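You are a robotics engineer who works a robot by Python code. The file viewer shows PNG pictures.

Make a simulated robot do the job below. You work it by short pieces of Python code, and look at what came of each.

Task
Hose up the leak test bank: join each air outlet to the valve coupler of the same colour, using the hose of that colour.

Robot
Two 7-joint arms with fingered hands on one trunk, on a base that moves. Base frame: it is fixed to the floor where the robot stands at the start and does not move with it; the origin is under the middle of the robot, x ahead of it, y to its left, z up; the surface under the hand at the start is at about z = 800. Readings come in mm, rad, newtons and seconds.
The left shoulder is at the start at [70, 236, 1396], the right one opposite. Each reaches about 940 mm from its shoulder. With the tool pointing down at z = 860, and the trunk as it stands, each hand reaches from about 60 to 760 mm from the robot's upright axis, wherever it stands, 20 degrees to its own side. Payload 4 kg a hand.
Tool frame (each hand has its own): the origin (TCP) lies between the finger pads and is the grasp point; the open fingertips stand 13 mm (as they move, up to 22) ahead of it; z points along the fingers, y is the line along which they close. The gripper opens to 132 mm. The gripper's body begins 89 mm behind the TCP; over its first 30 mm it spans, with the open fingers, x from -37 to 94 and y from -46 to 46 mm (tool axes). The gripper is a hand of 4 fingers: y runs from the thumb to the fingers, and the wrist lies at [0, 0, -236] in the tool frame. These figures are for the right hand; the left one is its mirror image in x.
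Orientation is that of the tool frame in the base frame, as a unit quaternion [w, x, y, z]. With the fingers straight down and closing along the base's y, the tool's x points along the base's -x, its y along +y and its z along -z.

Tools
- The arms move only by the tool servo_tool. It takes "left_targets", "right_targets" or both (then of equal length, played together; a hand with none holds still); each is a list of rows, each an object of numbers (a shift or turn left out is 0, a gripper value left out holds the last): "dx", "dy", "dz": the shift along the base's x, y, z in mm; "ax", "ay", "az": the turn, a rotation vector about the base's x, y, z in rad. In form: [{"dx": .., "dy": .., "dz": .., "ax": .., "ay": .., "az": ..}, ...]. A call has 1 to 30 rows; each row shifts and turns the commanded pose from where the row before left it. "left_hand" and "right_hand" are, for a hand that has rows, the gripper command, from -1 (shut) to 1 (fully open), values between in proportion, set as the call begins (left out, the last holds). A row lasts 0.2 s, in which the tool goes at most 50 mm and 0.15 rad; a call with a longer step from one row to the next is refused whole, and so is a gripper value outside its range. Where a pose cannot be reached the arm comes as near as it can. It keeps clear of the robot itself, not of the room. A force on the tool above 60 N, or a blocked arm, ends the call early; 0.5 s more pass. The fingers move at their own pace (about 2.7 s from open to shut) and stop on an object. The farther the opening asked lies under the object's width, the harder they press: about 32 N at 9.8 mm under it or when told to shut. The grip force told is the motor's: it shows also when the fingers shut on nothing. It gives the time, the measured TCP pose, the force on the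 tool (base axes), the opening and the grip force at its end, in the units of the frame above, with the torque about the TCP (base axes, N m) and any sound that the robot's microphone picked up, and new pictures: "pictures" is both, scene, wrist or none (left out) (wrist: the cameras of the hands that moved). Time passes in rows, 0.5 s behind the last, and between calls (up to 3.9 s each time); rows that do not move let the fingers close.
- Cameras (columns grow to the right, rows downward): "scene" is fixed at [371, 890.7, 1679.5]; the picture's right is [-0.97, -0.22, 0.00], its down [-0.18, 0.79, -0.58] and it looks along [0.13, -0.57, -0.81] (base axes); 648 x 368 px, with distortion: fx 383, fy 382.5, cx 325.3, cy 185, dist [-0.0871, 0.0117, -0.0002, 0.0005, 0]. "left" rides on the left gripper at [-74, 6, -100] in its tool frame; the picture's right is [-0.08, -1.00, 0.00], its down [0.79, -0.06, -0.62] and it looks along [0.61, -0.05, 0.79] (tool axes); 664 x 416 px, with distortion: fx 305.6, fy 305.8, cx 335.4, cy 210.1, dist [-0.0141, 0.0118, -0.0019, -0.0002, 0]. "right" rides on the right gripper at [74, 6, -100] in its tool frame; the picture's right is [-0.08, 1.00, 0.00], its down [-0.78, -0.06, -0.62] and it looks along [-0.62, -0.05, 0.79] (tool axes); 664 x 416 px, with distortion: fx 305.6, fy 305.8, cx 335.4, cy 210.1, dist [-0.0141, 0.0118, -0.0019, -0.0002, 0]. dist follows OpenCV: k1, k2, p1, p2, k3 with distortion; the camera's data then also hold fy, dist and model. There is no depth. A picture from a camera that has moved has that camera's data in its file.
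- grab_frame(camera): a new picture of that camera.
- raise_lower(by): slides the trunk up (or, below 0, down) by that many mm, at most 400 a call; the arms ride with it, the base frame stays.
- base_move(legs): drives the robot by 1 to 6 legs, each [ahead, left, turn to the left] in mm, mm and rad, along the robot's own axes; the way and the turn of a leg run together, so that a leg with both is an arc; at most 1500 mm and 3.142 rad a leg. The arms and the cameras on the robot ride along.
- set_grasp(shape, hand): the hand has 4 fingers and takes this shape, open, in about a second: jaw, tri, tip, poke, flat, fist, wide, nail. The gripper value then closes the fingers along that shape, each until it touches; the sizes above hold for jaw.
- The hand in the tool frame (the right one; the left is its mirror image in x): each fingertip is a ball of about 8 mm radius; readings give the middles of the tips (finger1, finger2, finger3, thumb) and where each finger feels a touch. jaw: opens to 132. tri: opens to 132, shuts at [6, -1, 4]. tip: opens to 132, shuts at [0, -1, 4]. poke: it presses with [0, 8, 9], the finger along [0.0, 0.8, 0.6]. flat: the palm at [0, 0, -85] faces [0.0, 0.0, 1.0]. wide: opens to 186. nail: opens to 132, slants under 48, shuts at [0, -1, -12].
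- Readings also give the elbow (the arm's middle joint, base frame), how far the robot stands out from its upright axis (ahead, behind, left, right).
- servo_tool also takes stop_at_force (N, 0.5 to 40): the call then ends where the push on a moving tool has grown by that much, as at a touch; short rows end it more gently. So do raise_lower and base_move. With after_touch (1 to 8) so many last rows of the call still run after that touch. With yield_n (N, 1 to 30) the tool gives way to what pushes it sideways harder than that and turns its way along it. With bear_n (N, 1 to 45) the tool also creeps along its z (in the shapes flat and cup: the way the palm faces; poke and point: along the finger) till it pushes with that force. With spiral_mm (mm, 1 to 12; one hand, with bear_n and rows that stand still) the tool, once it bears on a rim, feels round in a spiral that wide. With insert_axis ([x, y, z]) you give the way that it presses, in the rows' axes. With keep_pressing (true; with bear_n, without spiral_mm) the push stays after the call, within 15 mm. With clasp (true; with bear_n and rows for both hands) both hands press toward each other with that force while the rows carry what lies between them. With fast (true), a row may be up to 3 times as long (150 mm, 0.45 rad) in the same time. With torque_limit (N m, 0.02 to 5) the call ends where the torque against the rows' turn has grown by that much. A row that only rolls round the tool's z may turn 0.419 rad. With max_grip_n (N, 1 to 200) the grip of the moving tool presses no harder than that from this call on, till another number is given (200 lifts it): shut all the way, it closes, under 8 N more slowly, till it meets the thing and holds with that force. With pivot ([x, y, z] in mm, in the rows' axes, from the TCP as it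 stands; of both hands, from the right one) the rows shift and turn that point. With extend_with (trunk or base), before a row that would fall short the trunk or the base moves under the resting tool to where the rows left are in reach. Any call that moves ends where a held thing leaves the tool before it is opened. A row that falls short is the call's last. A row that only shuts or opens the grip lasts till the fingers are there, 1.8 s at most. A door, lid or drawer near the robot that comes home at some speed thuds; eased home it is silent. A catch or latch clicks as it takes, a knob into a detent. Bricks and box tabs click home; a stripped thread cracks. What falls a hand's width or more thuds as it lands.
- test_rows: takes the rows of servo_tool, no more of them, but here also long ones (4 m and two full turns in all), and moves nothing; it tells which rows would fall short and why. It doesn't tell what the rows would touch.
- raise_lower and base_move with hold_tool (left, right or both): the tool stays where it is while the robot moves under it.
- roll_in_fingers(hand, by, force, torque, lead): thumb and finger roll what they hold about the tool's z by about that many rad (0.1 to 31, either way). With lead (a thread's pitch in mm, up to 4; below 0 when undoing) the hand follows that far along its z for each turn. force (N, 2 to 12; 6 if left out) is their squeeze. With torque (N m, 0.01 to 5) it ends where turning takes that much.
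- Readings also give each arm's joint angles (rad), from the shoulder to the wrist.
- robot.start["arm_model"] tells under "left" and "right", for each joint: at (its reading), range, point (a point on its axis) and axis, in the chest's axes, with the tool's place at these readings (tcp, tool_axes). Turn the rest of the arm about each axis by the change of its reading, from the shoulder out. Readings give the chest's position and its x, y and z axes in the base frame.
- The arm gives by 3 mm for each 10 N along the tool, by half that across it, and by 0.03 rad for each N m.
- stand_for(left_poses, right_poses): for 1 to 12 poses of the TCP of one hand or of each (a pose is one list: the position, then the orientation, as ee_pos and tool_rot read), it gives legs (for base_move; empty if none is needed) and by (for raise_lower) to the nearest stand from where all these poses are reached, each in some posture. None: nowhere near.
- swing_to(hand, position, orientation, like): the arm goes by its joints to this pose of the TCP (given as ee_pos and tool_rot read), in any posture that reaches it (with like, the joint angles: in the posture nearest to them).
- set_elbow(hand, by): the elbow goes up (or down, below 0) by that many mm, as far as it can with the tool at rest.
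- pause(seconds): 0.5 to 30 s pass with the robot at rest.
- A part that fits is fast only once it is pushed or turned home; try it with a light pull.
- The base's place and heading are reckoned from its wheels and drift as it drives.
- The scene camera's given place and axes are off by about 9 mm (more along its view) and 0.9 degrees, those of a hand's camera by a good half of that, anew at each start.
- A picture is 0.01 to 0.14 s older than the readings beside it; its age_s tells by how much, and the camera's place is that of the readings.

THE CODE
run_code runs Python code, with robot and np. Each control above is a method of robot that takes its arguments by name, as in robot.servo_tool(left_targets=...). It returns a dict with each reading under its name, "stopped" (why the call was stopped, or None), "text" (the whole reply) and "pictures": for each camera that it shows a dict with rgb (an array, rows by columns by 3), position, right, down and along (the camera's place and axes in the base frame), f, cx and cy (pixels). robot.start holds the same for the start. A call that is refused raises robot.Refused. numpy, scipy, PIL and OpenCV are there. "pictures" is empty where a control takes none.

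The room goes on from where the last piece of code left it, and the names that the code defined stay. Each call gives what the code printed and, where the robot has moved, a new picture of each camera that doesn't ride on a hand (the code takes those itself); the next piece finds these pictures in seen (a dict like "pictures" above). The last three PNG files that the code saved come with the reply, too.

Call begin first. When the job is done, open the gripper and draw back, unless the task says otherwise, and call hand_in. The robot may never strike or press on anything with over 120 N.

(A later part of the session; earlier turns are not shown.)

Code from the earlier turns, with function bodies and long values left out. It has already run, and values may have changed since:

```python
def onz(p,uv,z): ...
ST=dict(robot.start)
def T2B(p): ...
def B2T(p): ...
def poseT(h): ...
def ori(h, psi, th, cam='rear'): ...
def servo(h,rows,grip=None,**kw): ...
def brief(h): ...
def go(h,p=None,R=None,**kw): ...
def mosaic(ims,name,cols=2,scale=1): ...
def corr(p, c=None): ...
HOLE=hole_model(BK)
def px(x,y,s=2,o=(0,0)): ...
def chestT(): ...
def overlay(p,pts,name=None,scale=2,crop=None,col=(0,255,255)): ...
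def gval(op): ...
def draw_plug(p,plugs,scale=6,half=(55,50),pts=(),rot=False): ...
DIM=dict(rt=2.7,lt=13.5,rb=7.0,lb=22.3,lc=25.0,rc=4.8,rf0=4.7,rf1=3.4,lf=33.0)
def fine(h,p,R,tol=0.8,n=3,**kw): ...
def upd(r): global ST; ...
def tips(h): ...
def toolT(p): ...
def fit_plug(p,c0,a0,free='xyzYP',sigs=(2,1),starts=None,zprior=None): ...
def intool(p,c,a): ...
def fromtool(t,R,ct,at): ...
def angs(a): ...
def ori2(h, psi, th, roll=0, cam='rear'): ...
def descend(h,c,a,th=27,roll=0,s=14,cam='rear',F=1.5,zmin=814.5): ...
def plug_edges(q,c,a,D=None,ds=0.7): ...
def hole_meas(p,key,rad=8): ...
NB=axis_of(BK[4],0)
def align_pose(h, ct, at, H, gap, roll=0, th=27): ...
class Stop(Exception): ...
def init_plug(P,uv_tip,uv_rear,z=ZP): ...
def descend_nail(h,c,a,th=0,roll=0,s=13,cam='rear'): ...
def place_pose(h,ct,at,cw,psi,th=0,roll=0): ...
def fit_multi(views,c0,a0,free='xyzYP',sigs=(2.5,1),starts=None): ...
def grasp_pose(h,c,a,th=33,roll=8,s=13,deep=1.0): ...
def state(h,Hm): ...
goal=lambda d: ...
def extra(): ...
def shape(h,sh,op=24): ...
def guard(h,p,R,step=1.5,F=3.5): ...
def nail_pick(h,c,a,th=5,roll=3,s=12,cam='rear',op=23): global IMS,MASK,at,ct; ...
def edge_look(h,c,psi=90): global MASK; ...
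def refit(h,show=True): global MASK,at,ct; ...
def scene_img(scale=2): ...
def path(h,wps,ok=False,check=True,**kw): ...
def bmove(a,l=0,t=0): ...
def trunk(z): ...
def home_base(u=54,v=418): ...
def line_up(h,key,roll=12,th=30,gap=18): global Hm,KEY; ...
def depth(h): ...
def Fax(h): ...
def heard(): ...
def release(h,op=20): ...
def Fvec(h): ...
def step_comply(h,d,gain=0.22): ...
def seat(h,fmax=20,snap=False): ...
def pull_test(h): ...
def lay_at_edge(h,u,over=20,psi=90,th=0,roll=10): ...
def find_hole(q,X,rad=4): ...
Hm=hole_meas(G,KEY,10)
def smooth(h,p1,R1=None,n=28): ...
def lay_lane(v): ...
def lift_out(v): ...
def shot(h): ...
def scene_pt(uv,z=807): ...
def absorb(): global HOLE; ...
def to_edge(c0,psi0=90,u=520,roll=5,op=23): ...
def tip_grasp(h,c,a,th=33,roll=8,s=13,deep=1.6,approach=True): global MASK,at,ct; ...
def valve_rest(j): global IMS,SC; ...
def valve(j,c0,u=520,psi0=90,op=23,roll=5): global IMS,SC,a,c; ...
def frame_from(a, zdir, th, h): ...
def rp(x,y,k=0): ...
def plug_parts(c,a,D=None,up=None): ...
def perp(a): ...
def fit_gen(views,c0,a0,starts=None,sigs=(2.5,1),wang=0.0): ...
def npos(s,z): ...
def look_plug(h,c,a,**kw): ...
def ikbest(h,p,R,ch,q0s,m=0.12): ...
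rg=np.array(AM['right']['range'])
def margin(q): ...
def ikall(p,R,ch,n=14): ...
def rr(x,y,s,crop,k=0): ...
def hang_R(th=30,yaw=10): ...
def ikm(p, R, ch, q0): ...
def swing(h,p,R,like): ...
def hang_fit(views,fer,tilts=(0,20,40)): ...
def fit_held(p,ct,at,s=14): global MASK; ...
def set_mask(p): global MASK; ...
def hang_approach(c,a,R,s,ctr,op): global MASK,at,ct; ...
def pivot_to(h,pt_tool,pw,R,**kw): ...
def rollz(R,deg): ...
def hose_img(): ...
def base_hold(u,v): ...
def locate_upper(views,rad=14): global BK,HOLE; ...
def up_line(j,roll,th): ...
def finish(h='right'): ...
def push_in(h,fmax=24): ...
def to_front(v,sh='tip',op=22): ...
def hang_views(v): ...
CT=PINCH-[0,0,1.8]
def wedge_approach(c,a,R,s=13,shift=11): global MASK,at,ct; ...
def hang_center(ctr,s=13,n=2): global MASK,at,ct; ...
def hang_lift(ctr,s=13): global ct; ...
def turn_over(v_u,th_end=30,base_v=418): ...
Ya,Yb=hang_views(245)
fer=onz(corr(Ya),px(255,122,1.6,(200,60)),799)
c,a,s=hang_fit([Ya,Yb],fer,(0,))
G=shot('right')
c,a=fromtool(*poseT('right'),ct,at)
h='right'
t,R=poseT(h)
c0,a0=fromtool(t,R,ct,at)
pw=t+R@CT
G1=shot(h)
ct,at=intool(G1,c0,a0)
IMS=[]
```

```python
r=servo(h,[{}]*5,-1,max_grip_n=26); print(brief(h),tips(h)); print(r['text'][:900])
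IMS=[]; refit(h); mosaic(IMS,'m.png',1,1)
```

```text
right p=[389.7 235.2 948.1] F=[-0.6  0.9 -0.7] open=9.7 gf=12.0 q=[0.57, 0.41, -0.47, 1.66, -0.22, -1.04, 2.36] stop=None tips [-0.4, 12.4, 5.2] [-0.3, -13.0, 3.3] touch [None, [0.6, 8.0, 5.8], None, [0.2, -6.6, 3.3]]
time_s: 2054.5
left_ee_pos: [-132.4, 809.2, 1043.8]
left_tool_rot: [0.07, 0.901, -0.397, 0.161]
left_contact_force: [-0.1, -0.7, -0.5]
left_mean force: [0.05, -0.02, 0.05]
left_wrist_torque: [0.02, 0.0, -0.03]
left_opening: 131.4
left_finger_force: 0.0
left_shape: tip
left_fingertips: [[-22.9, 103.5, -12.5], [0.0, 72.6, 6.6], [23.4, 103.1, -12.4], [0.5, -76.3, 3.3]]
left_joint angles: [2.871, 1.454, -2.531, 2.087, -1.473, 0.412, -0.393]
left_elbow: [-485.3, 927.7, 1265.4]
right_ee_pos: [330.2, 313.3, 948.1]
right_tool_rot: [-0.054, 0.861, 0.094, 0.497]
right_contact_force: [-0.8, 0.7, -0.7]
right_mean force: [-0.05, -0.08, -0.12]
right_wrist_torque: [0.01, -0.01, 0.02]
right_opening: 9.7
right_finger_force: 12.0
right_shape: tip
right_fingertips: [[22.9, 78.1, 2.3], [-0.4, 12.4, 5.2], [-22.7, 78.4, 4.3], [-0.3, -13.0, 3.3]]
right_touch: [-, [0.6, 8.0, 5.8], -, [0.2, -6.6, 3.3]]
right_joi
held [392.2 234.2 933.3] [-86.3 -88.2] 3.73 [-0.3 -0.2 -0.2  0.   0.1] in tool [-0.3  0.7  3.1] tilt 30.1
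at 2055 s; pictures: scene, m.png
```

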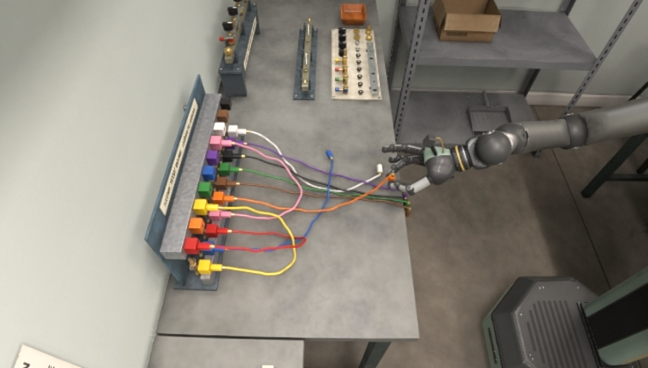

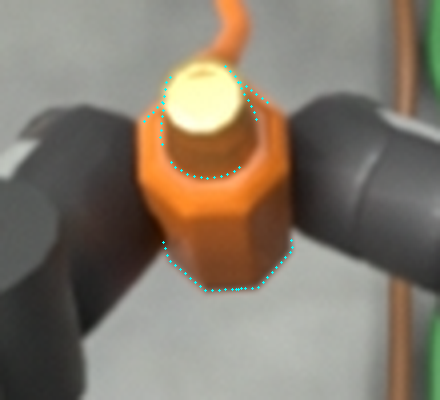

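```python
r=servo(h,[{}]*3,gval(5),max_grip_n=25); print(brief(h),tips(h))
r=servo(h,[{}]*4,-1,max_grip_n=25); print(brief(h),tips(h)); print(extra())
```

```text
right p=[389.7 235.2 948.1] F=[-0.5  0.3  0.2] open=9.8 gf=7.7 q=[0.57, 0.41, -0.47, 1.66, -0.22, -1.04, 2.36] stop=None tips [0.9, 14.1, 4.4] [-0.3, -13.0, 3.3] touch [None, [0.5, 7.9, 4.7], None, [0.3, -6.7, 2.2]]
right p=[389.7 235.2 948.1] F=[-0.3  0.4 -0.7] open=9.8 gf=11.7 q=[0.57, 0.41, -0.47, 1.66, -0.22, -1.04, 2.36] stop=None tips [0.9, 14.1, 4.4] [-0.3, -13.0, 3.3] touch [None, [0.3, 8.1, 5.5], None, [-0.1, -6.3, 3.4]]
[]
at 2057 s; pictures: scene
```

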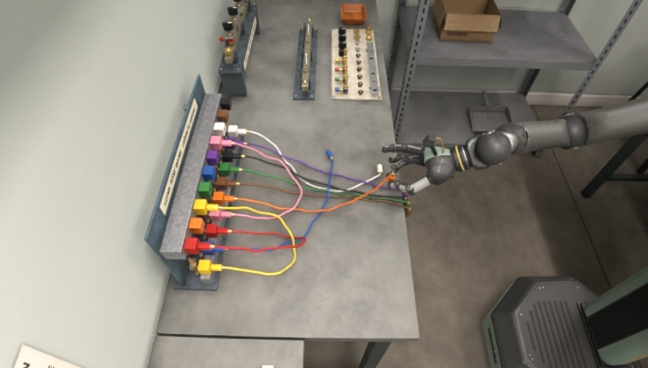

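```python
IMS=[]; SC=[]; turn_over(HOLE['U',8][1],30,480); up_line(8,12,30); print(brief('right'))
mosaic(IMS+SC,'m.png',2,1)
```

```text
None [ -31.9  480.3 1215.1] right p=[ 594.9  347.3 1032.1] F=[-0.2  0.  -0.3] open=8.8 gf=10.8 q=[1.48, 0.7, -1.22, 1.97, -1.47, -0.56, 1.21] stop=None
right p=[ 683.5  348.6 1032.5] F=[0.7 0.  0.7] open=9.1 gf=11.1 q=[2.0, 0.7, -1.9, 2.02, -1.06, -0.37, 1.35] stop=None [ 386.5   45.5 1327.2]
bank shift [-0.8  1.3 -1.   0.3] n 6 rms 0.29
held [729.2 382.7 995.6] [-3.3  1.7] 2.49 [-0.9  1.2 -0.6 -2.5  2. ] in tool [0.7 1.9 2.7] tilt 28.1
held [761.3 383.1 974.2] [-0.4 -2.5] 2.51 [-0.5 -0.7  0.8  0.1 -2.2] in tool [0.3 1.2 1.9] tilt 30.3
held [783.5 384.6 969.6] [-1.   2.1] 2.42 [-0.1  0.1 -0.1 -0.1  2.2] in tool [0.5 1.3 1.9] tilt 28.1
hole [815.7 383.4 969.4] model [815.7 384.  968.7] tool tilt 32.7
right p=[770.  383.2 970.6] F=[ 0.8 -0.3 -0.2] open=9.1 gf=11.7 q=[1.83, 0.48, -1.91, 1.52, -0.92, -0.13, 1.1] stop=None
at 2084 s; pictures: scene, m.png
```

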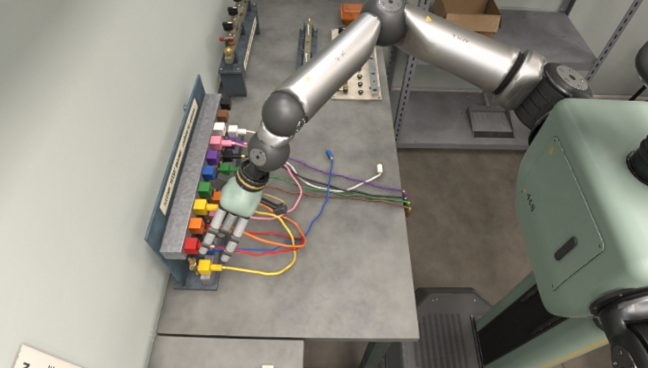

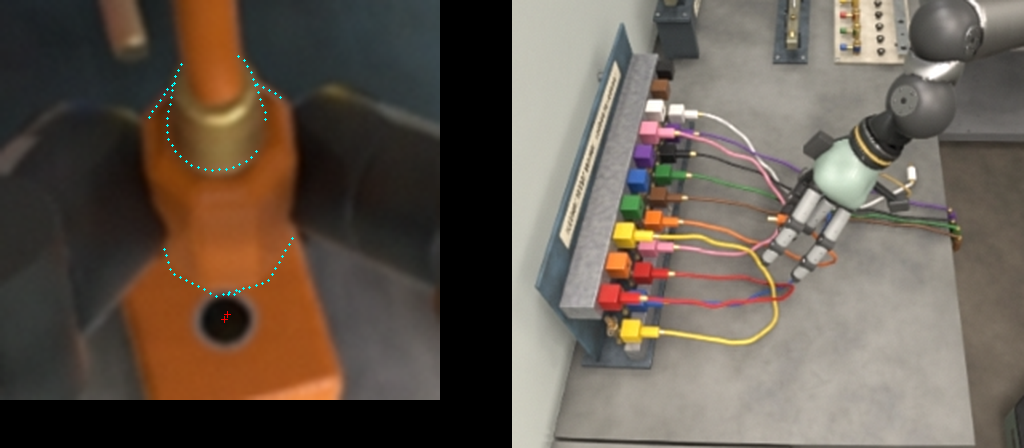

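```python
t,R=poseT(h); goal=lambda d: Hm+NB*d-R@(ct+at*DIM['lt'])
fine(h,goal(-4.5),R,tol=0.6,step=4,stop_at_force=5,ok=True); print(state(h,Hm))
r=servo(h,[{}]*3,bear_n=9,spiral_mm=3,insert_axis=[float(v) for v in T2B(NB)]); print(heard(),'spiral',state(h,Hm),extra()[:1])
IMS=[]; refit(h); print(state(h,Hm),tips(h)); mosaic(IMS,'m.png',1,1)
```

```text
depth -3.5 side [0.4 0.7] F=[-0.3 -0.  -0.3] open 9.1 gf 11.1 stop=None []
[] spiral depth 8.0 side [ 0.7 -0.7] F=[-4.9 -0.1 -0.7] open 10.4 gf 24.9 stop=None [] ['the right tool went since the first touch: [5.2, 0.8, -0.7]']
held [809.2 384.9 969.6] [-0.1  3.6] 3.08 [-1.1  0.5  0.2  1.4  1.8] in tool [1.  1.8 0.8] tilt 26.3
depth 7.0 side [1.5 1.1] F=[-5.1  2.2  2.7] open 10.4 gf 24.8 stop=None [] tips [-0.2, 12.6, 5.2] [0.0, -11.8, 1.8] touch [None, [-0.1, 9.0, 3.4], None, [-0.9, -4.9, 3.1]]
at 2105 s; pictures: scene, m.png
```

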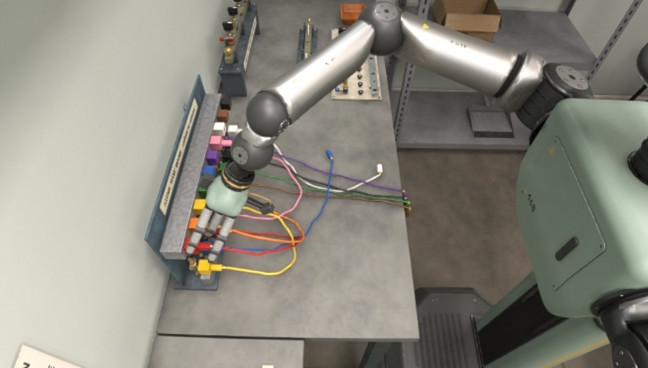

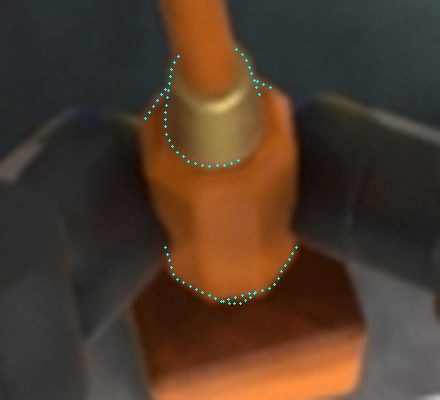

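```python
seat(h,24); print(ST.get('right_touch')); release(h,20); im=overlay(shot(h),[],None,1.5,(200,40,470,270)); absorb()
mosaic([im,hose_img()],'m.png',2,1)
```

```text
push 7.0:4,3,2 6.9:4,2,2 7.0:6,1,1 7.3:8,1,2 7.5:11,1,1 9.5:13,1,1 10.0:15,1,1 12.2:11,-0,2SNAP 12.4:13,1,1 12.5:16,1,2 12.7:21,1,0
pull -6.6 N, moved -2.8 depth 9.9
[None, [-0.3, 9.5, 4.9], None, [-0.1, -4.9, 2.4]]
released 18.5 tips [0.0, 17.6, 5.5] [0.3, -19.4, 3.7] touch None None
at 2126 s; pictures: scene, m.png
```

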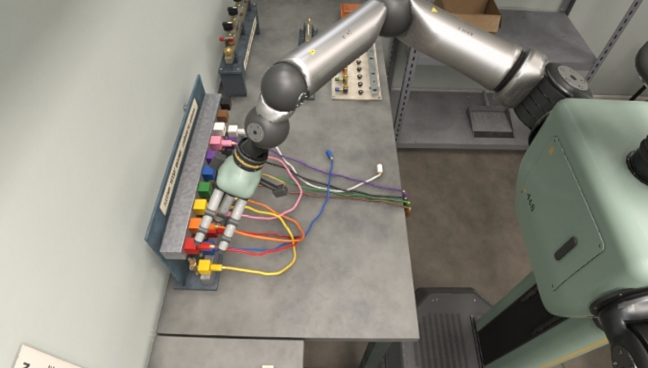

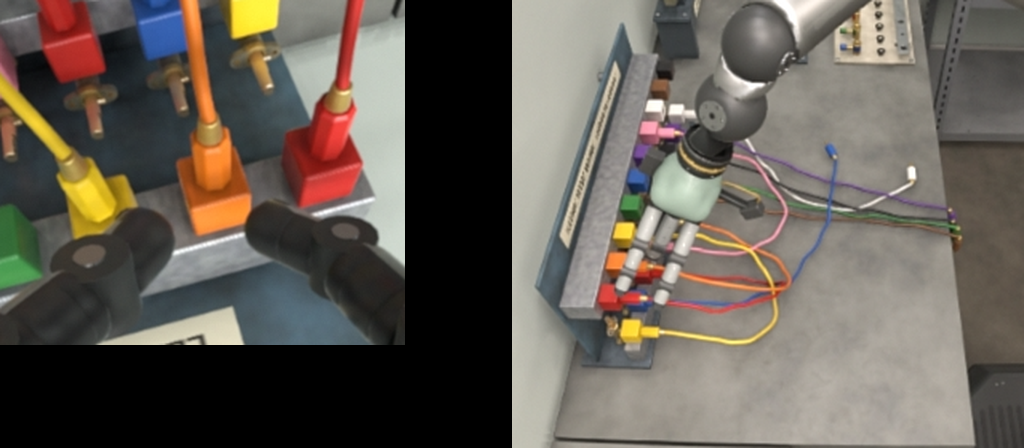

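```python
print(chestT(), [j['range'] for j in robot.start['arm_model']['right']['joints']] if 'joints' in robot.start['arm_model']['right'] else robot.start['arm_model']['right'].keys())
```

```text
(array([  55.7,  480.7, 1216.5]), array([[ 1.,  0.,  0.],
       [-0.,  1.,  0.],
       [-0., -0.,  1.]])) dict_keys(['at', 'range', 'point', 'axis', 'slides', 'tcp', 'tool_axes'])
at 2126 s; pictures: none, as the robot has not moved
```

```python
print(rg.round(2).tolist())
t,R=poseT(h); go(h,(640,330,1060),ori(h,0,25),quiet=True)
home_base(40,340)
bp=scene_pt((329,154))-[11,15,0]; print(bp)
shape(h,'nail',23)
t,R=poseT(h)
go(h,(560,120,1000),ori(h,-35,10),quiet=True); print(brief(h))
go(h,(bp[0]-5,bp[1]+35,885),ori(h,-80,5),quiet=True); print(brief(h),B2T(ST['right_elbow']))
P=shot(h); mosaic([overlay(P,[bp],None,1.5)],'m.png',1,1)
```

```text
[[-1.15, 2.97], [-0.4, 2.57], [-2.57, 2.57], [0.03, 2.51], [-1.47, 1.47], [-2.01, 2.01], [-3.0, 3.0]]
[539.   31.9 807. ]
right p=[ 560.   118.6 1000.1] F=[-0.3 -0.4  0.5] open=21.8 gf=0.0 q=[2.21, 0.63, -2.13, 1.98, -1.28, 0.23, 1.87] stop=None
right p=[532.6  69.  887.4] F=[0.5 0.8 0.1] open=21.8 gf=0.1 q=[1.98, 0.74, -2.2, 1.94, -1.22, 0.11, 2.51] stop=None [ 362.  -113.3 1311.6]
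at 2138 s; pictures: scene, m.png
```

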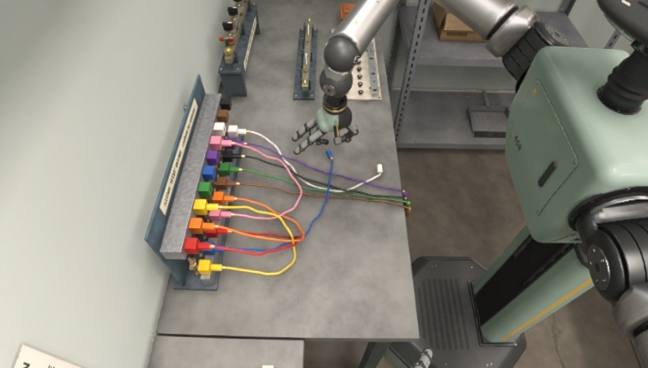

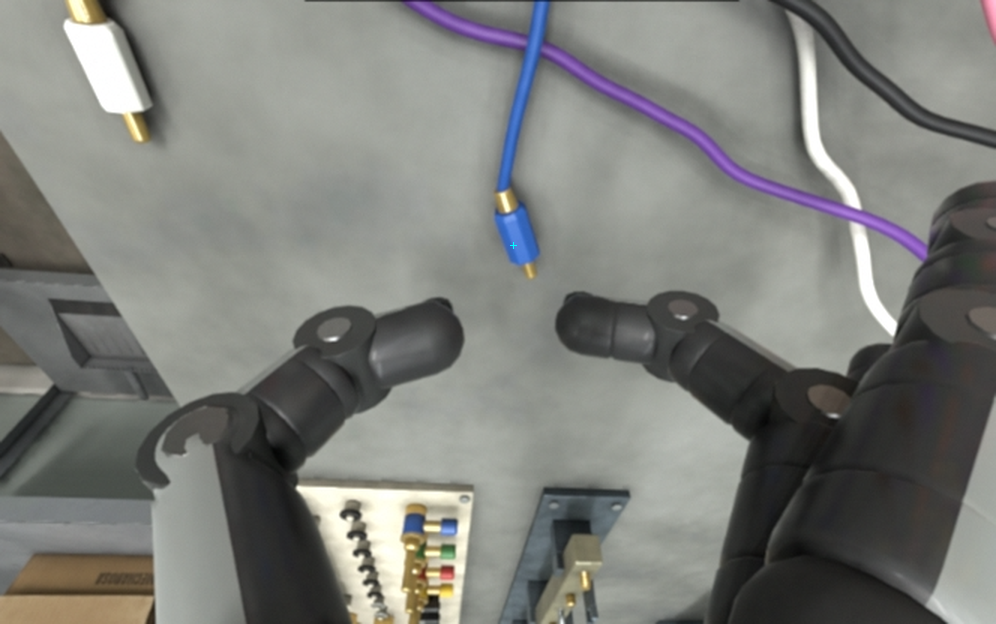

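```python
c,a=init_plug(P,(532/1.5,277/1.5),(505/1.5,190/1.5)); c,a,s=fit_plug(P,c,a,'xyY'); print(c,angs(a),s)
nail_pick(h,c,a,s=14); print(brief(h))
mosaic(IMS,'m.png',3,1)
```

```text
[544.8  27.  806.7] [-66.9   0. ] 3.7182533986190696
plug [545.4  28.2 806.7] [-66.6   0. ] 3.4
pinch at [539.3  41.  808.8] tips [0.7, 18.6, -11.3] [0.1, -21.6, -12.5] touch None
open 7.9 gf 14.4 tips [-0.1, 11.9, -11.0] [0.5, -15.1, -13.6] touch [None, [-0.8, 6.6, -11.2], None, [-0.4, -7.7, -12.9]]
held [544.9  29.2 824.5] [-66.9  -1.5] 2.89 [ 0.5  0.5  1.1 -0.1 -1.5]
right p=[541.4  42.  813.9] F=[ 0.2 -0.7  0.2] open=7.7 gf=15.1 q=[1.78, 0.84, -2.17, 1.87, -1.11, -0.1, 2.15] stop=None
at 2151 s; pictures: scene, m.png
```

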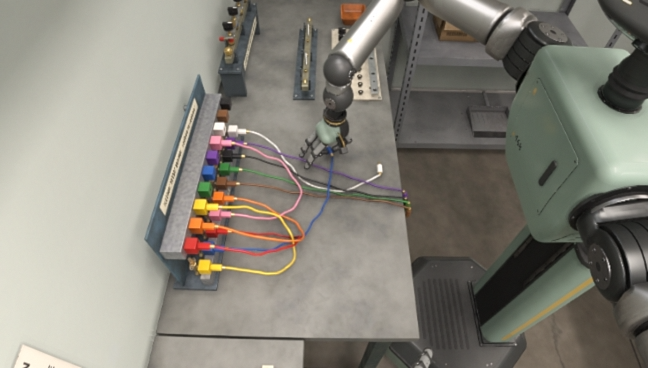

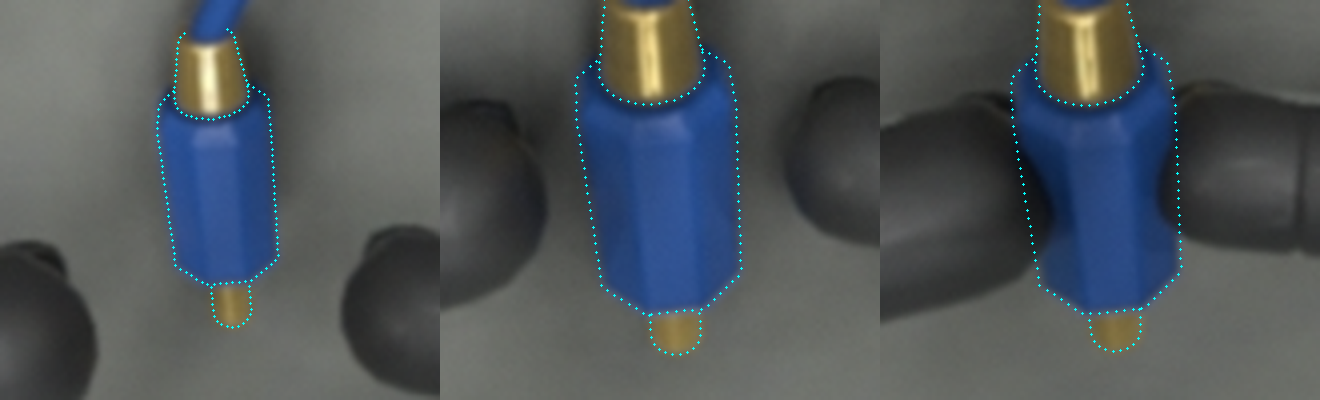

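```python
t,R=poseT(h)
path(h,[(t+[0,3,25],ori2(h,-67,5,12)),(np.array([548,90,900.]),ori2(h,-55,6,20)),(np.array([570,170,985.]),ori2(h,-25,6,28)),(np.array([630,225,1015.]),ori2(h,0,6,35))],step=14,astep=0.08,stop_at_force=6,quiet=True)
servo(h,[{}]*3,-1,max_grip_n=25); print(brief(h)); SC=[hose_img()]
home_base(54,418); print(brief(h),B2T(ST['right_elbow']))
IMS=[]; refit(h); up_line(5,35,6); print(brief(h))
mosaic(IMS+SC,'m.png',3,1)
```

```text
right p=[ 629.   224.9 1014.2] F=[ 0.6 -0.3  0.3] open=7.5 gf=24.8 q=[1.94, 0.8, -1.96, 1.72, -0.8, 0.49, 1.14] stop=None
right p=[ 644.5  297.2 1014. ] F=[ 0.2  0.6 -1.2] open=7.5 gf=25.7 q=[1.94, 0.8, -1.96, 1.72, -0.81, 0.49, 1.14] stop=None [ 363.   -52.5 1300.5]
held [ 653.3  290.1 1021.1] [-1.1  0.4] 3.42 [-0.5  0.2 -1.9  0.   1.4] in tool [  0.7  -1.  -10.2] tilt 5.1
bank shift [ 0.   1.6 -0.2  0.5] n 5 rms 0.49
held [730.2 240.9 993.9] [-0.8  1.2] 3.3 [-0.8 -0.4  0.6  0.6  0.7] in tool [  0.7  -1.4 -11.2] tilt 4.3
held [761.6 241.3 976.5] [ 0.1 -0.7] 3.31 [-0.1  0.   0.9 -0.  -0.8] in tool [  0.   -1.3 -11.8] tilt 5.1
held [783.5 241.4 969.7] [-1.  -0.4] 3.18 [-0.8  0.3 -0.5 -0.3  0. ] in tool [  1.   -1.  -12.1] tilt 5.1
hole [815.3 241.3 969.6] model [815.3 241.4 968.8] tool tilt 35.2
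right p=[772.6 249.2 960.5] F=[ 0.1 -0.4 -1.2] open=7.5 gf=24.5 q=[1.78, 0.48, -2.09, 0.98, -0.78, 0.82, 0.85] stop=None
at 2175 s; pictures: scene, m.png
```

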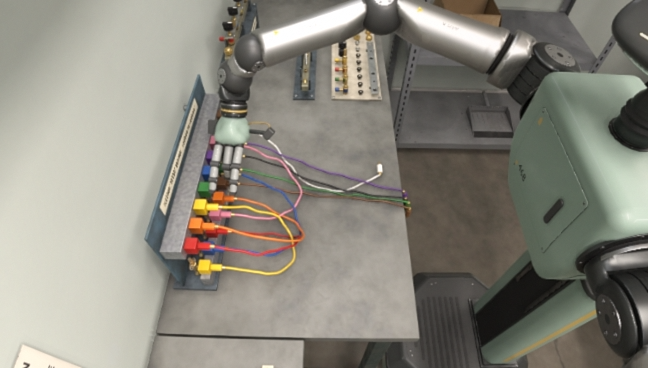

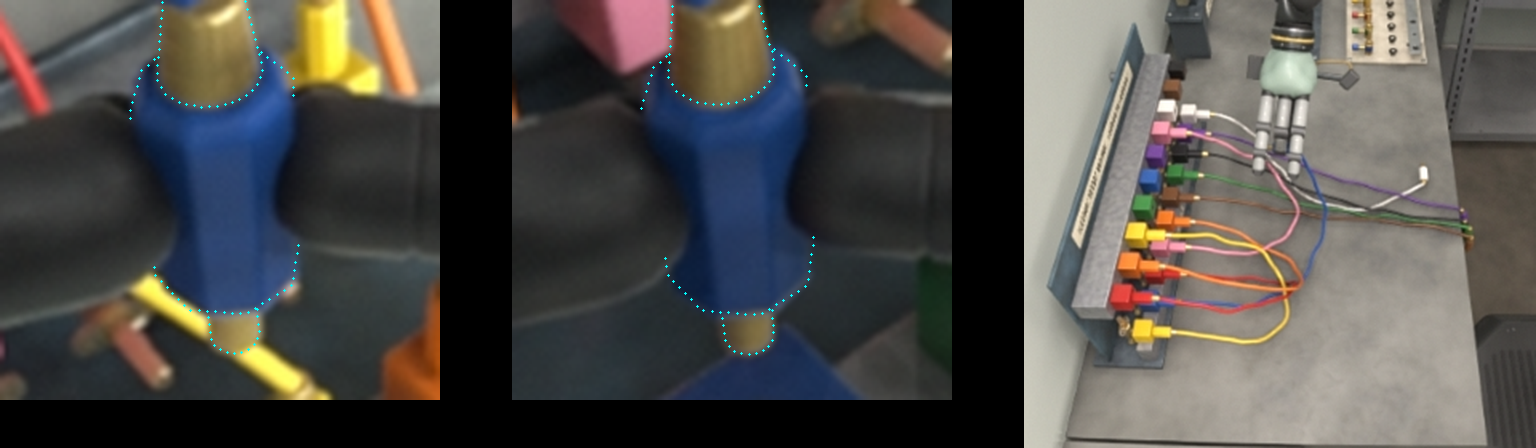

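```python
im=finish(); absorb(); print(brief('right'))
mosaic([im,hose_img()],'m.png',2,1)
```

```text
depth -5.1 side [-1.9  0.5] F=[ 0.1 -0.5 -0.6] open 7.5 gf 24.7 stop=None []
spiral depth 6.6 side [0.2 0.5] F=[-3.8 -0.5  0.2] open 7.5 gf 24.2 stop=stop ['the right tool went since the first touch: [8.0, 3.0, 0.9]']
push 6.8:7,-1,2 7.8:12,-1,1 8.2:13,-0,1 9.2:11,-0,1 11.0:11,-0,1SNAP 12.2:13,-1,1 12.5:16,-2,1
pull -6.4 N, moved -1.7 depth 10.7
[None, [0.3, 5.6, -10.5], None, [-0.3, -8.4, -13.1]]
released 24.3 tips [-0.3, 19.9, -10.6] [-0.2, -21.7, -11.5] touch None None
right p=[ 782.5  219.1 1007.9] F=[-0.3  0.5  0.3] open=24.3 gf=0.0 q=[1.85, 0.52, -2.08, 0.95, -0.86, 0.86, 0.82] stop=None
at 2202 s; pictures: scene, m.png
```

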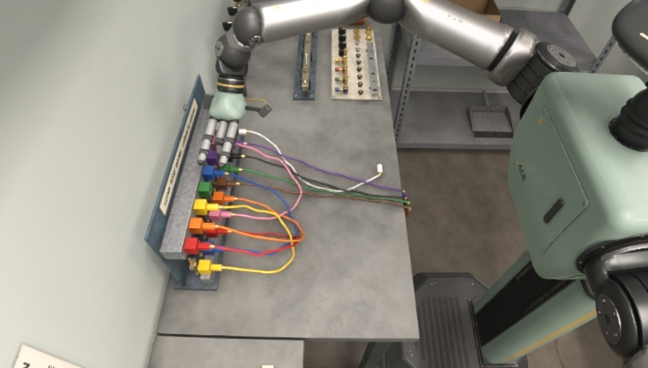

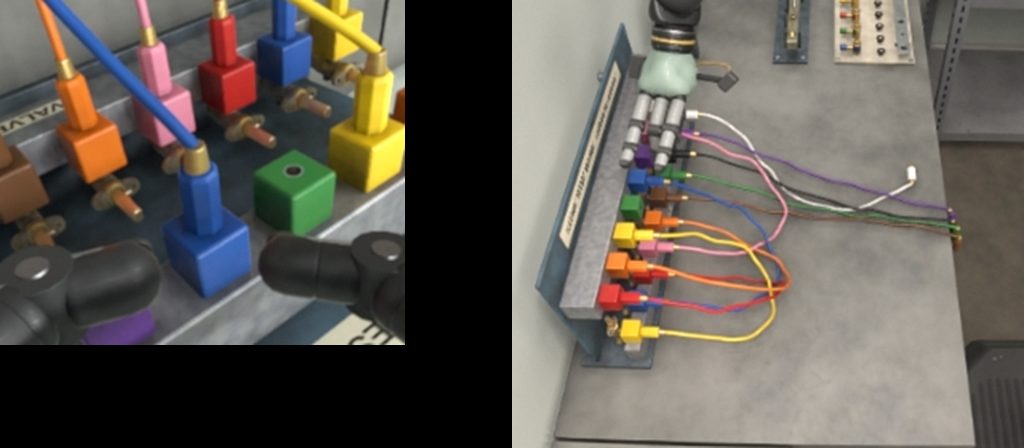

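```python
cw,aw=init_plug(P,(140/1.5,140/1.5),(82/1.5,-8/1.5)); print(cw,angs(aw))
t,R=poseT(h); go(h,t+[-60,0,35],R,quiet=True); go(h,(630,200,1050),ori(h,0,10),quiet=True)
home_base(-70,350)
go(h,(450,150,980),ori(h,-35,10),quiet=True); print(brief(h))
go(h,(cw[0]-10,cw[1]+35,885),ori(h,-70,5),quiet=True); print(brief(h),B2T(ST['right_elbow']))
P=shot(h); mosaic([overlay(P,[cw],None,1.5)],'m.png',1,1)
```

```text
[392.7  79.6 806.7] [-93.6   0. ]
right p=[452.7 148.4 978.8] F=[-0.4  0.1  0.4] open=24.2 gf=0.2 q=[2.14, 0.57, -2.1, 1.96, -1.27, 0.19, 1.9] stop=None
right p=[382.6 115.4 884. ] F=[-0.3 -0.   0.5] open=24.2 gf=0.1 q=[1.96, 0.71, -2.14, 2.09, -1.23, 0.04, 2.52] stop=None [ 259.2  -98.1 1306.8]
at 2211 s; pictures: scene, m.png
```

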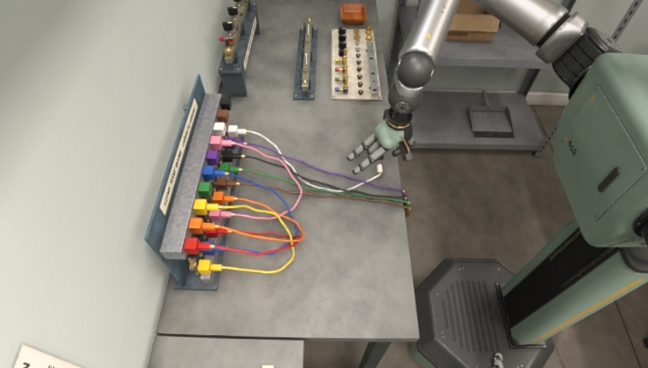

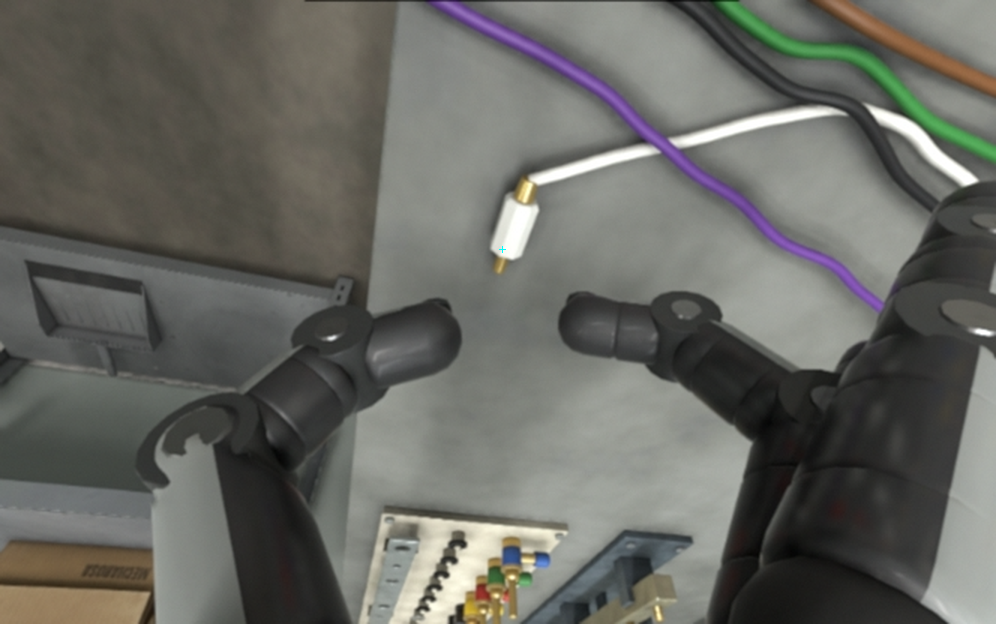

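```python
base_hold(-60,430)
P=shot(h); c,a=init_plug(P,(499/1.5,272/1.5),(528/1.5,178/1.5)); c,a,s=fit_plug(P,c,a,'xyY',(2.5,1),[[dx,dy,0,0,0] for dx,dy in [(0,0),(4,0),(-4,0),(0,5),(0,-5)]]); print(c,angs(a),s)
nail_pick(h,c,a,s=14); print(brief(h))
mosaic(IMS,'m.png',3,1)
```

```text
None [ -61.5  432.  1218.5] right p=[383.1 116.3 882.3] F=[-0.2 -0.1 -1.3] open=24.2 gf=0.1 q=[2.01, 0.94, -2.22, 2.1, -1.25, 0.01, 2.31] stop=None
[393.8  81.2 806.7] [-90.7   0. ] 3.7230649432685934
plug [394.   80.7 806.7] [-90.6   0. ] 3.98
pinch at [394.3  96.3 809.4] tips [-0.3, 19.9, -10.6] [0.4, -20.8, -11.7] touch None
open 8.3 gf 14.7 tips [-0.3, 11.3, -10.5] [-0.3, -14.9, -12.5] touch [None, [0.2, 5.8, -11.4], None, [-0.3, -8.1, -12.3]]
held [393.9  81.6 825. ] [-87.7   1.8] 2.96 [-0.9  0.9 -1.   3.   1.7]
right p=[394.6  94.  814. ] F=[-0.1  0.1 -0.1] open=8.2 gf=14.7 q=[1.77, 0.98, -2.13, 1.98, -1.21, -0.15, 2.54] stop=None
at 2228 s; pictures: scene, m.png
```

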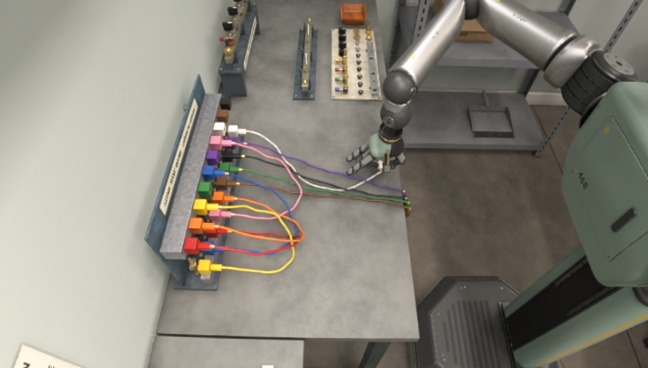

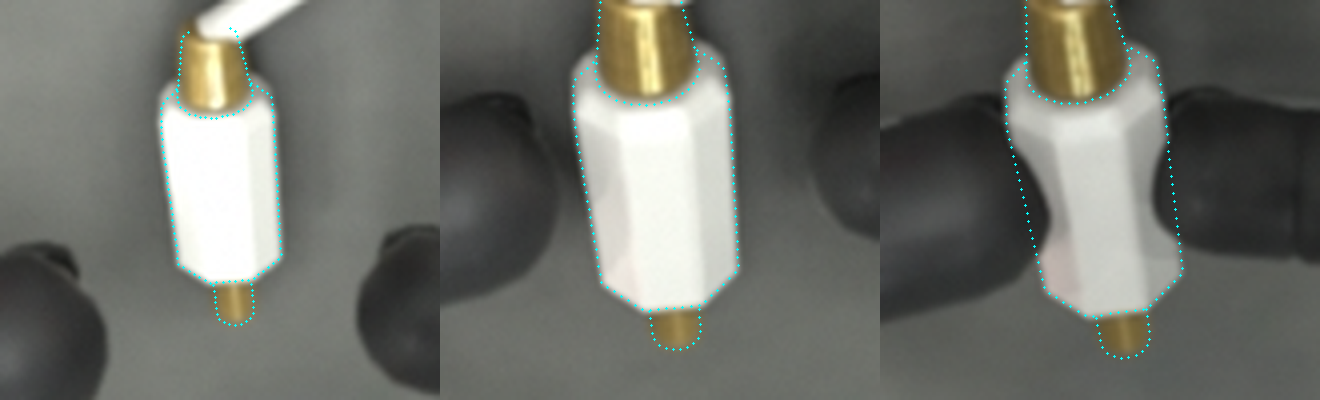

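```python
t,R=poseT(h)
path(h,[(t+[0,0,20],ori2(h,-88,5,12)),(np.array([420,45,845.]),ori2(h,-75,6,14)),(np.array([460,10,860.]),ori2(h,-70,6,16))],step=10,astep=0.08,stop_at_force=5,quiet=True)
SC=[hose_img()]
path(h,[(np.array([490,0,920.]),ori2(h,-50,6,20)),(np.array([540,20,990.]),ori2(h,-25,6,25))],step=12,astep=0.08,stop_at_force=5,quiet=True)
servo(h,[{}]*3,-1,max_grip_n=25); print(brief(h)); SC.append(hose_img())
IMS=[]; refit(h)
mosaic(IMS+SC,'m.png',3,1)
```

```text
right p=[540.2  20.5 991.7] F=[-0.1  0.1 -0.1] open=7.5 gf=25.2 q=[2.03, 1.13, -2.04, 1.49, -1.12, 0.42, 0.89] stop=None
held [ 548.6   11.8 1000.8] [-23.9   3.1] 2.71 [ 0.1  0.2 -1.4 -0.7 -0.7] in tool [ 0.7 -0.6 -9.6] tilt 3.9
at 2242 s; pictures: scene, m.png
```

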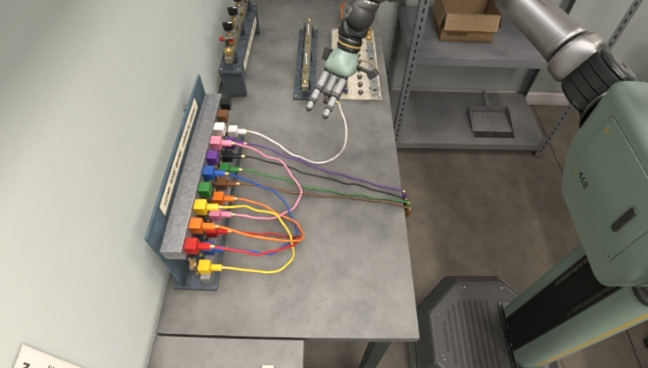

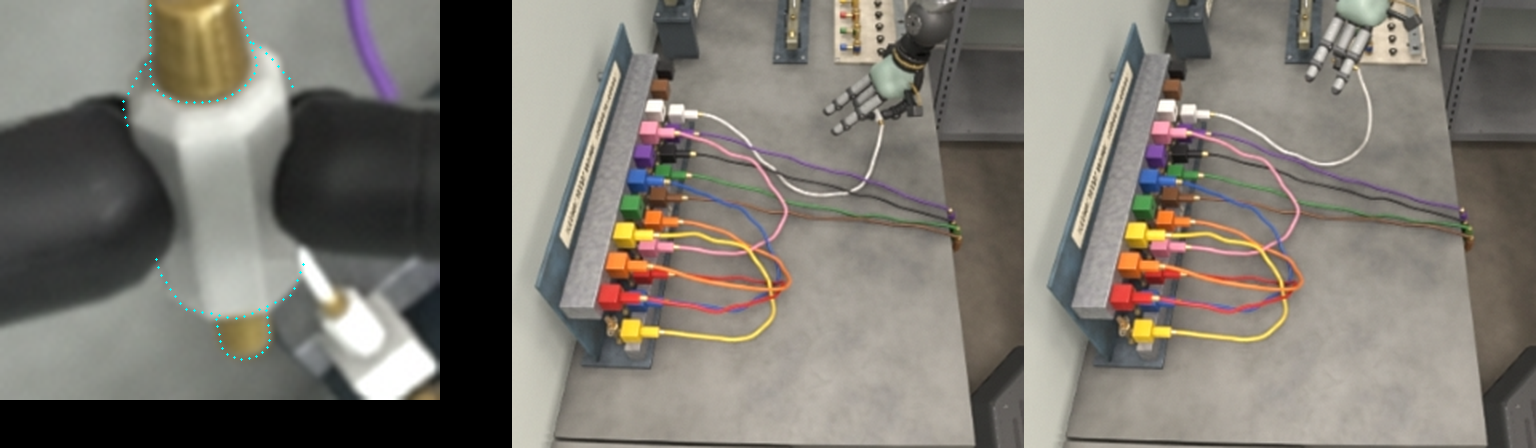

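```python
base_hold(-40,320); t,R=poseT(h)
go(h,(560,70,1020),ori2(h,0,6,35),quiet=True)
home_base(54,320); print(brief(h),B2T(ST['right_elbow']))
IMS=[]; refit(h); up_line(2,35,6); print(brief(h))
mosaic(IMS+[hose_img()],'m.png',3,1)
```

```text
None [ -39.5  319.4 1218.5] right p=[541.8  21.8 989.7] F=[-0.1 -0.6 -0.1] open=7.5 gf=25.3 q=[1.99, 1.1, -1.96, 1.79, -1.07, 0.26, 1.21] stop=None
right p=[ 651.2   72.2 1021.6] F=[ 0.  -0.7 -0.7] open=7.5 gf=24.5 q=[1.95, 0.97, -1.94, 1.55, -1.03, 0.64, 0.78] stop=None [ 329.6 -184.1 1290. ]
held [ 662.1   65.3 1030.4] [0.4 2.8] 3.07 [-1.4 -0.4  0.7 -0.3  0.1] in tool [  1.1  -0.9 -11.2] tilt 3.8
bank shift [ 1.4  1.5 -0.1  0.1] n 7 rms 0.45
held [729.6  97.  995.5] [-0.7  0.1] 3.04 [-0.4 -0.2  1.4  0.3 -0.2] in tool [  0.2  -1.1 -12.4] tilt 3.9
held [761.4 100.  975.5] [-0.4 -0. ] 3.3 [-0.2  0.3 -2.5  0.  -0.2] in tool [  2.2  -0.8 -11. ] tilt 4.1
held [784.4  99.4 970.4] [-0.8 -0.8] 3.2 [-0.8 -0.2  1.8 -0.2 -0.7] in tool [  1.3  -0.9 -12.7] tilt 4.8
hole [816.4  98.8 970.1] model [816.4  99.  969.2] tool tilt 34.8
right p=[773.8 107.4 960.7] F=[ 0.   0.  -0.2] open=7.5 gf=24.6 q=[1.75, 0.48, -2.06, 0.82, -0.94, 0.9, 0.68] stop=None
at 2258 s; pictures: scene, m.png
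```

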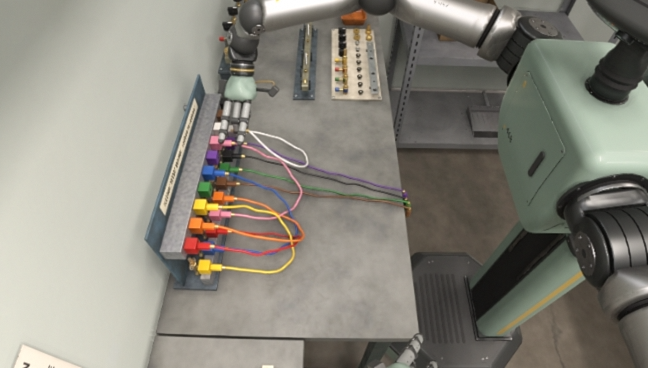

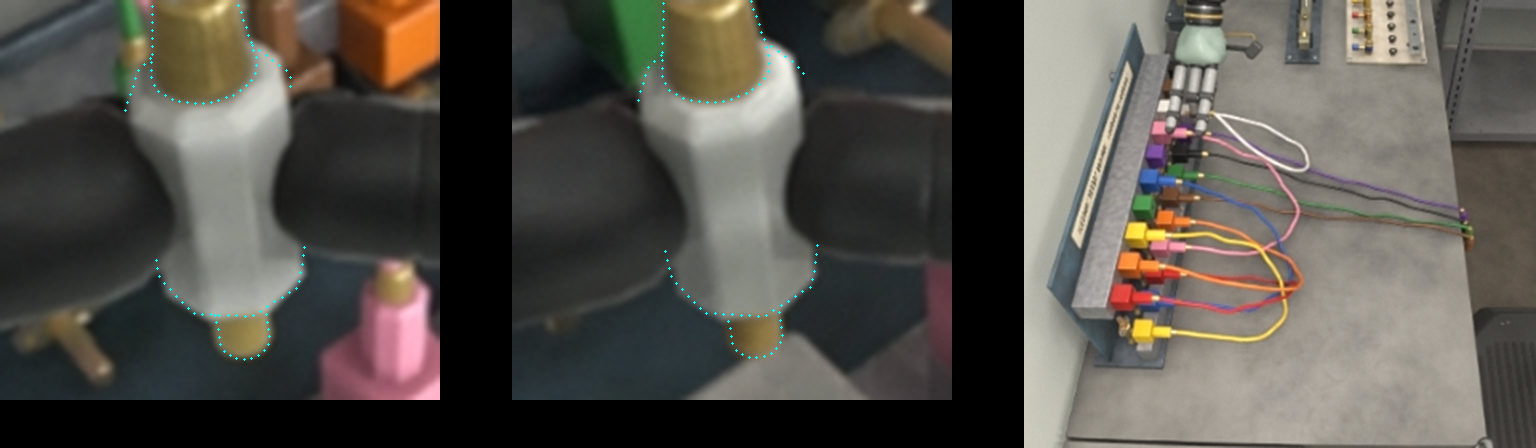

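```python
im=finish(); absorb(); print(brief('right'))
mosaic([im,hose_img()],'m.png',2,1)
```

```text
depth -4.9 side [ 0.1 -0. ] F=[0.2 0.2 0.3] open 7.5 gf 24.8 stop=None []
spiral depth 6.5 side [-1.2  2.2] F=[-3.9  0.2  0.7] open 7.5 gf 24.8 stop=st ['the right tool went since the first touch: [9.0, 1.3, 0.2]']
push 6.8:9,-0,0 7.3:12,0,1 9.0:10,0,2SNAP 11.0:10,1,2 11.5:12,1,2 11.1:14,-1,2 11.3:17,0,1
pull -5.8 N, moved -1.4 depth 9.9
[None, [0.5, 5.6, -12.1], None, [-0.3, -7.1, -12.9]]
released 25.0 tips [0.3, 19.6, -11.5] [0.0, -22.5, -11.5] touch None None
right p=[ 787.9   79.6 1009. ] F=[-0.8  0.5  0.4] open=25.0 gf=0.1 q=[1.83, 0.48, -2.12, 0.75, -0.99, 0.97, 0.62] stop=None
at 2283 s; pictures: scene, m.png
```

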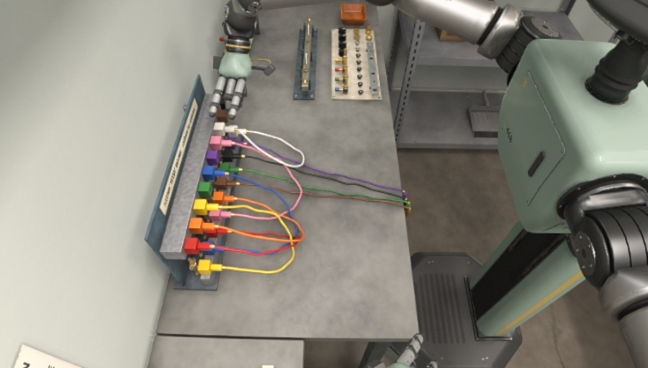

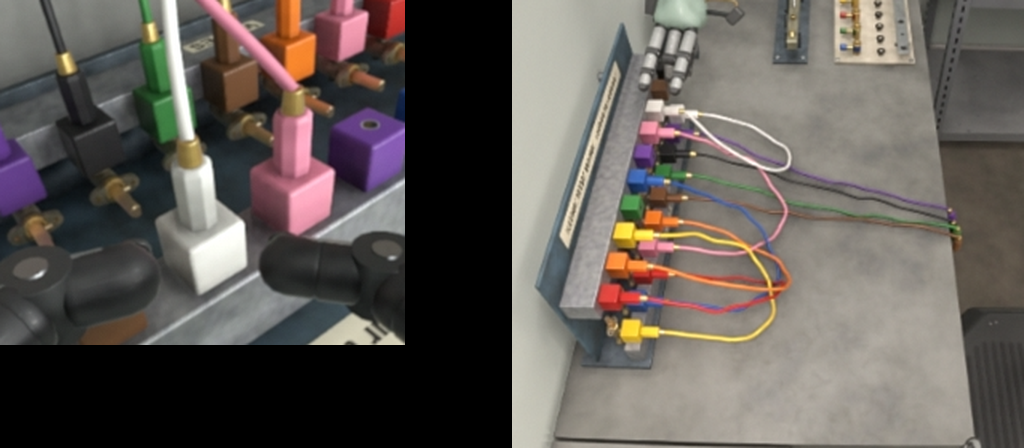

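```python
t,R=poseT(h); go(h,t+[-70,10,35],R,quiet=True)
to_front(215); Ya,Yb=hang_views(215); print(brief('right'),B2T(ST['right_elbow']))
mosaic([overlay(Ya,[],None,2.5,(250,60,520,260)),overlay(Yb,[],None,2.5,(250,60,520,260))],'m.png',2,1)
```

```text
swing to [-0.  -0.  -0.5  2.2  1.1 -0.9  0.8] 0.0 0.3
right p=[180.7 214.  920. ] F=[-0.5  0.   0.9] open=21.2 gf=0.1 q=[1.42, 0.74, -2.25, 2.23, 1.12, -1.52, 2.6] stop=None elbow [ -55.5  -52.8 1159.5]
right p=[271.  238.8 790.9] F=[-1.  -0.3 -0.3] open=21.2 gf=0.1 q=[0.53, 0.17, -1.42, 1.11, 1.47, -0.67, 2.09] stop=None [-142.8  135.7  921.4]
at 2303 s; pictures: scene, m.png
```

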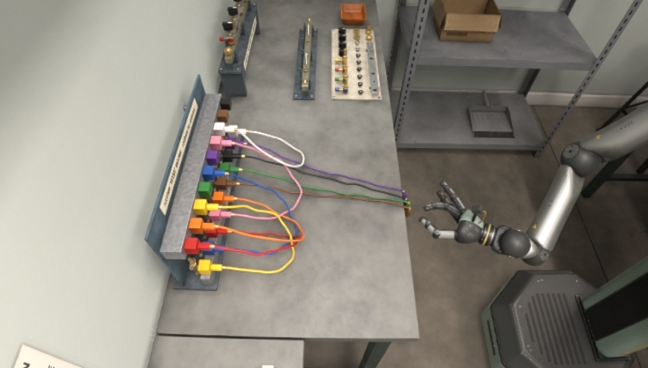

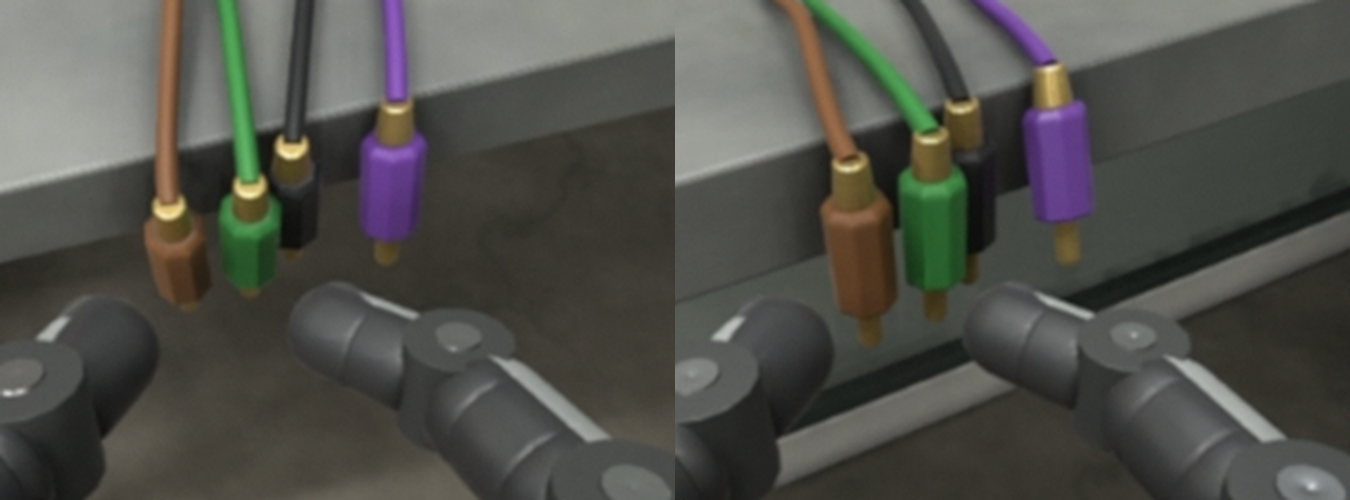

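```python
fer=onz(corr(Ya),px(170,207,2.5,(250,60)),799); print(fer)
c,a,s=hang_fit([Ya,Yb],fer,(0,))
IMS=[draw_plug(Ya,[(c,a)],3,half=(100,65)),draw_plug(Yb,[(c,a)],3,half=(100,65))]
if s>2.3:
    c1,a1=wedge_approach(c,a,hang_R(30,10),shift=7); print(brief('right'),at.round(2).tolist())
mosaic(IMS,'m.png',3,1)
```

```text
[317.6 223.4 799. ]
hang [319.2 224.5 765. ] [-0.03, 0.02, -1.0] 2.51 ferrule end [320.3 223.8 798. ] pinch [319.6 224.2 778. ]
short [ 1.4  0.4 -0.4] pre-grasp off [-0.3 -0.6  1. ] 2.53 [ 0.  -0.1  0.7  0.1 -1.1] tips [-0.1, 19.1, 5.1] [-0.5, -20.1, 3.3] touch [None, None, None, [5.6, -22.7, 13.9]]
right p=[315.8 223.3 779.8] F=[-2.6 -0.5 -0.1] open=21.9 gf=0.1 q=[0.48, 0.46, -1.0, 1.54, 0.54, -0.92, 2.3] stop=None [-0.87, -0.01, 0.49]
at 2311 s; pictures: scene, m.png
```

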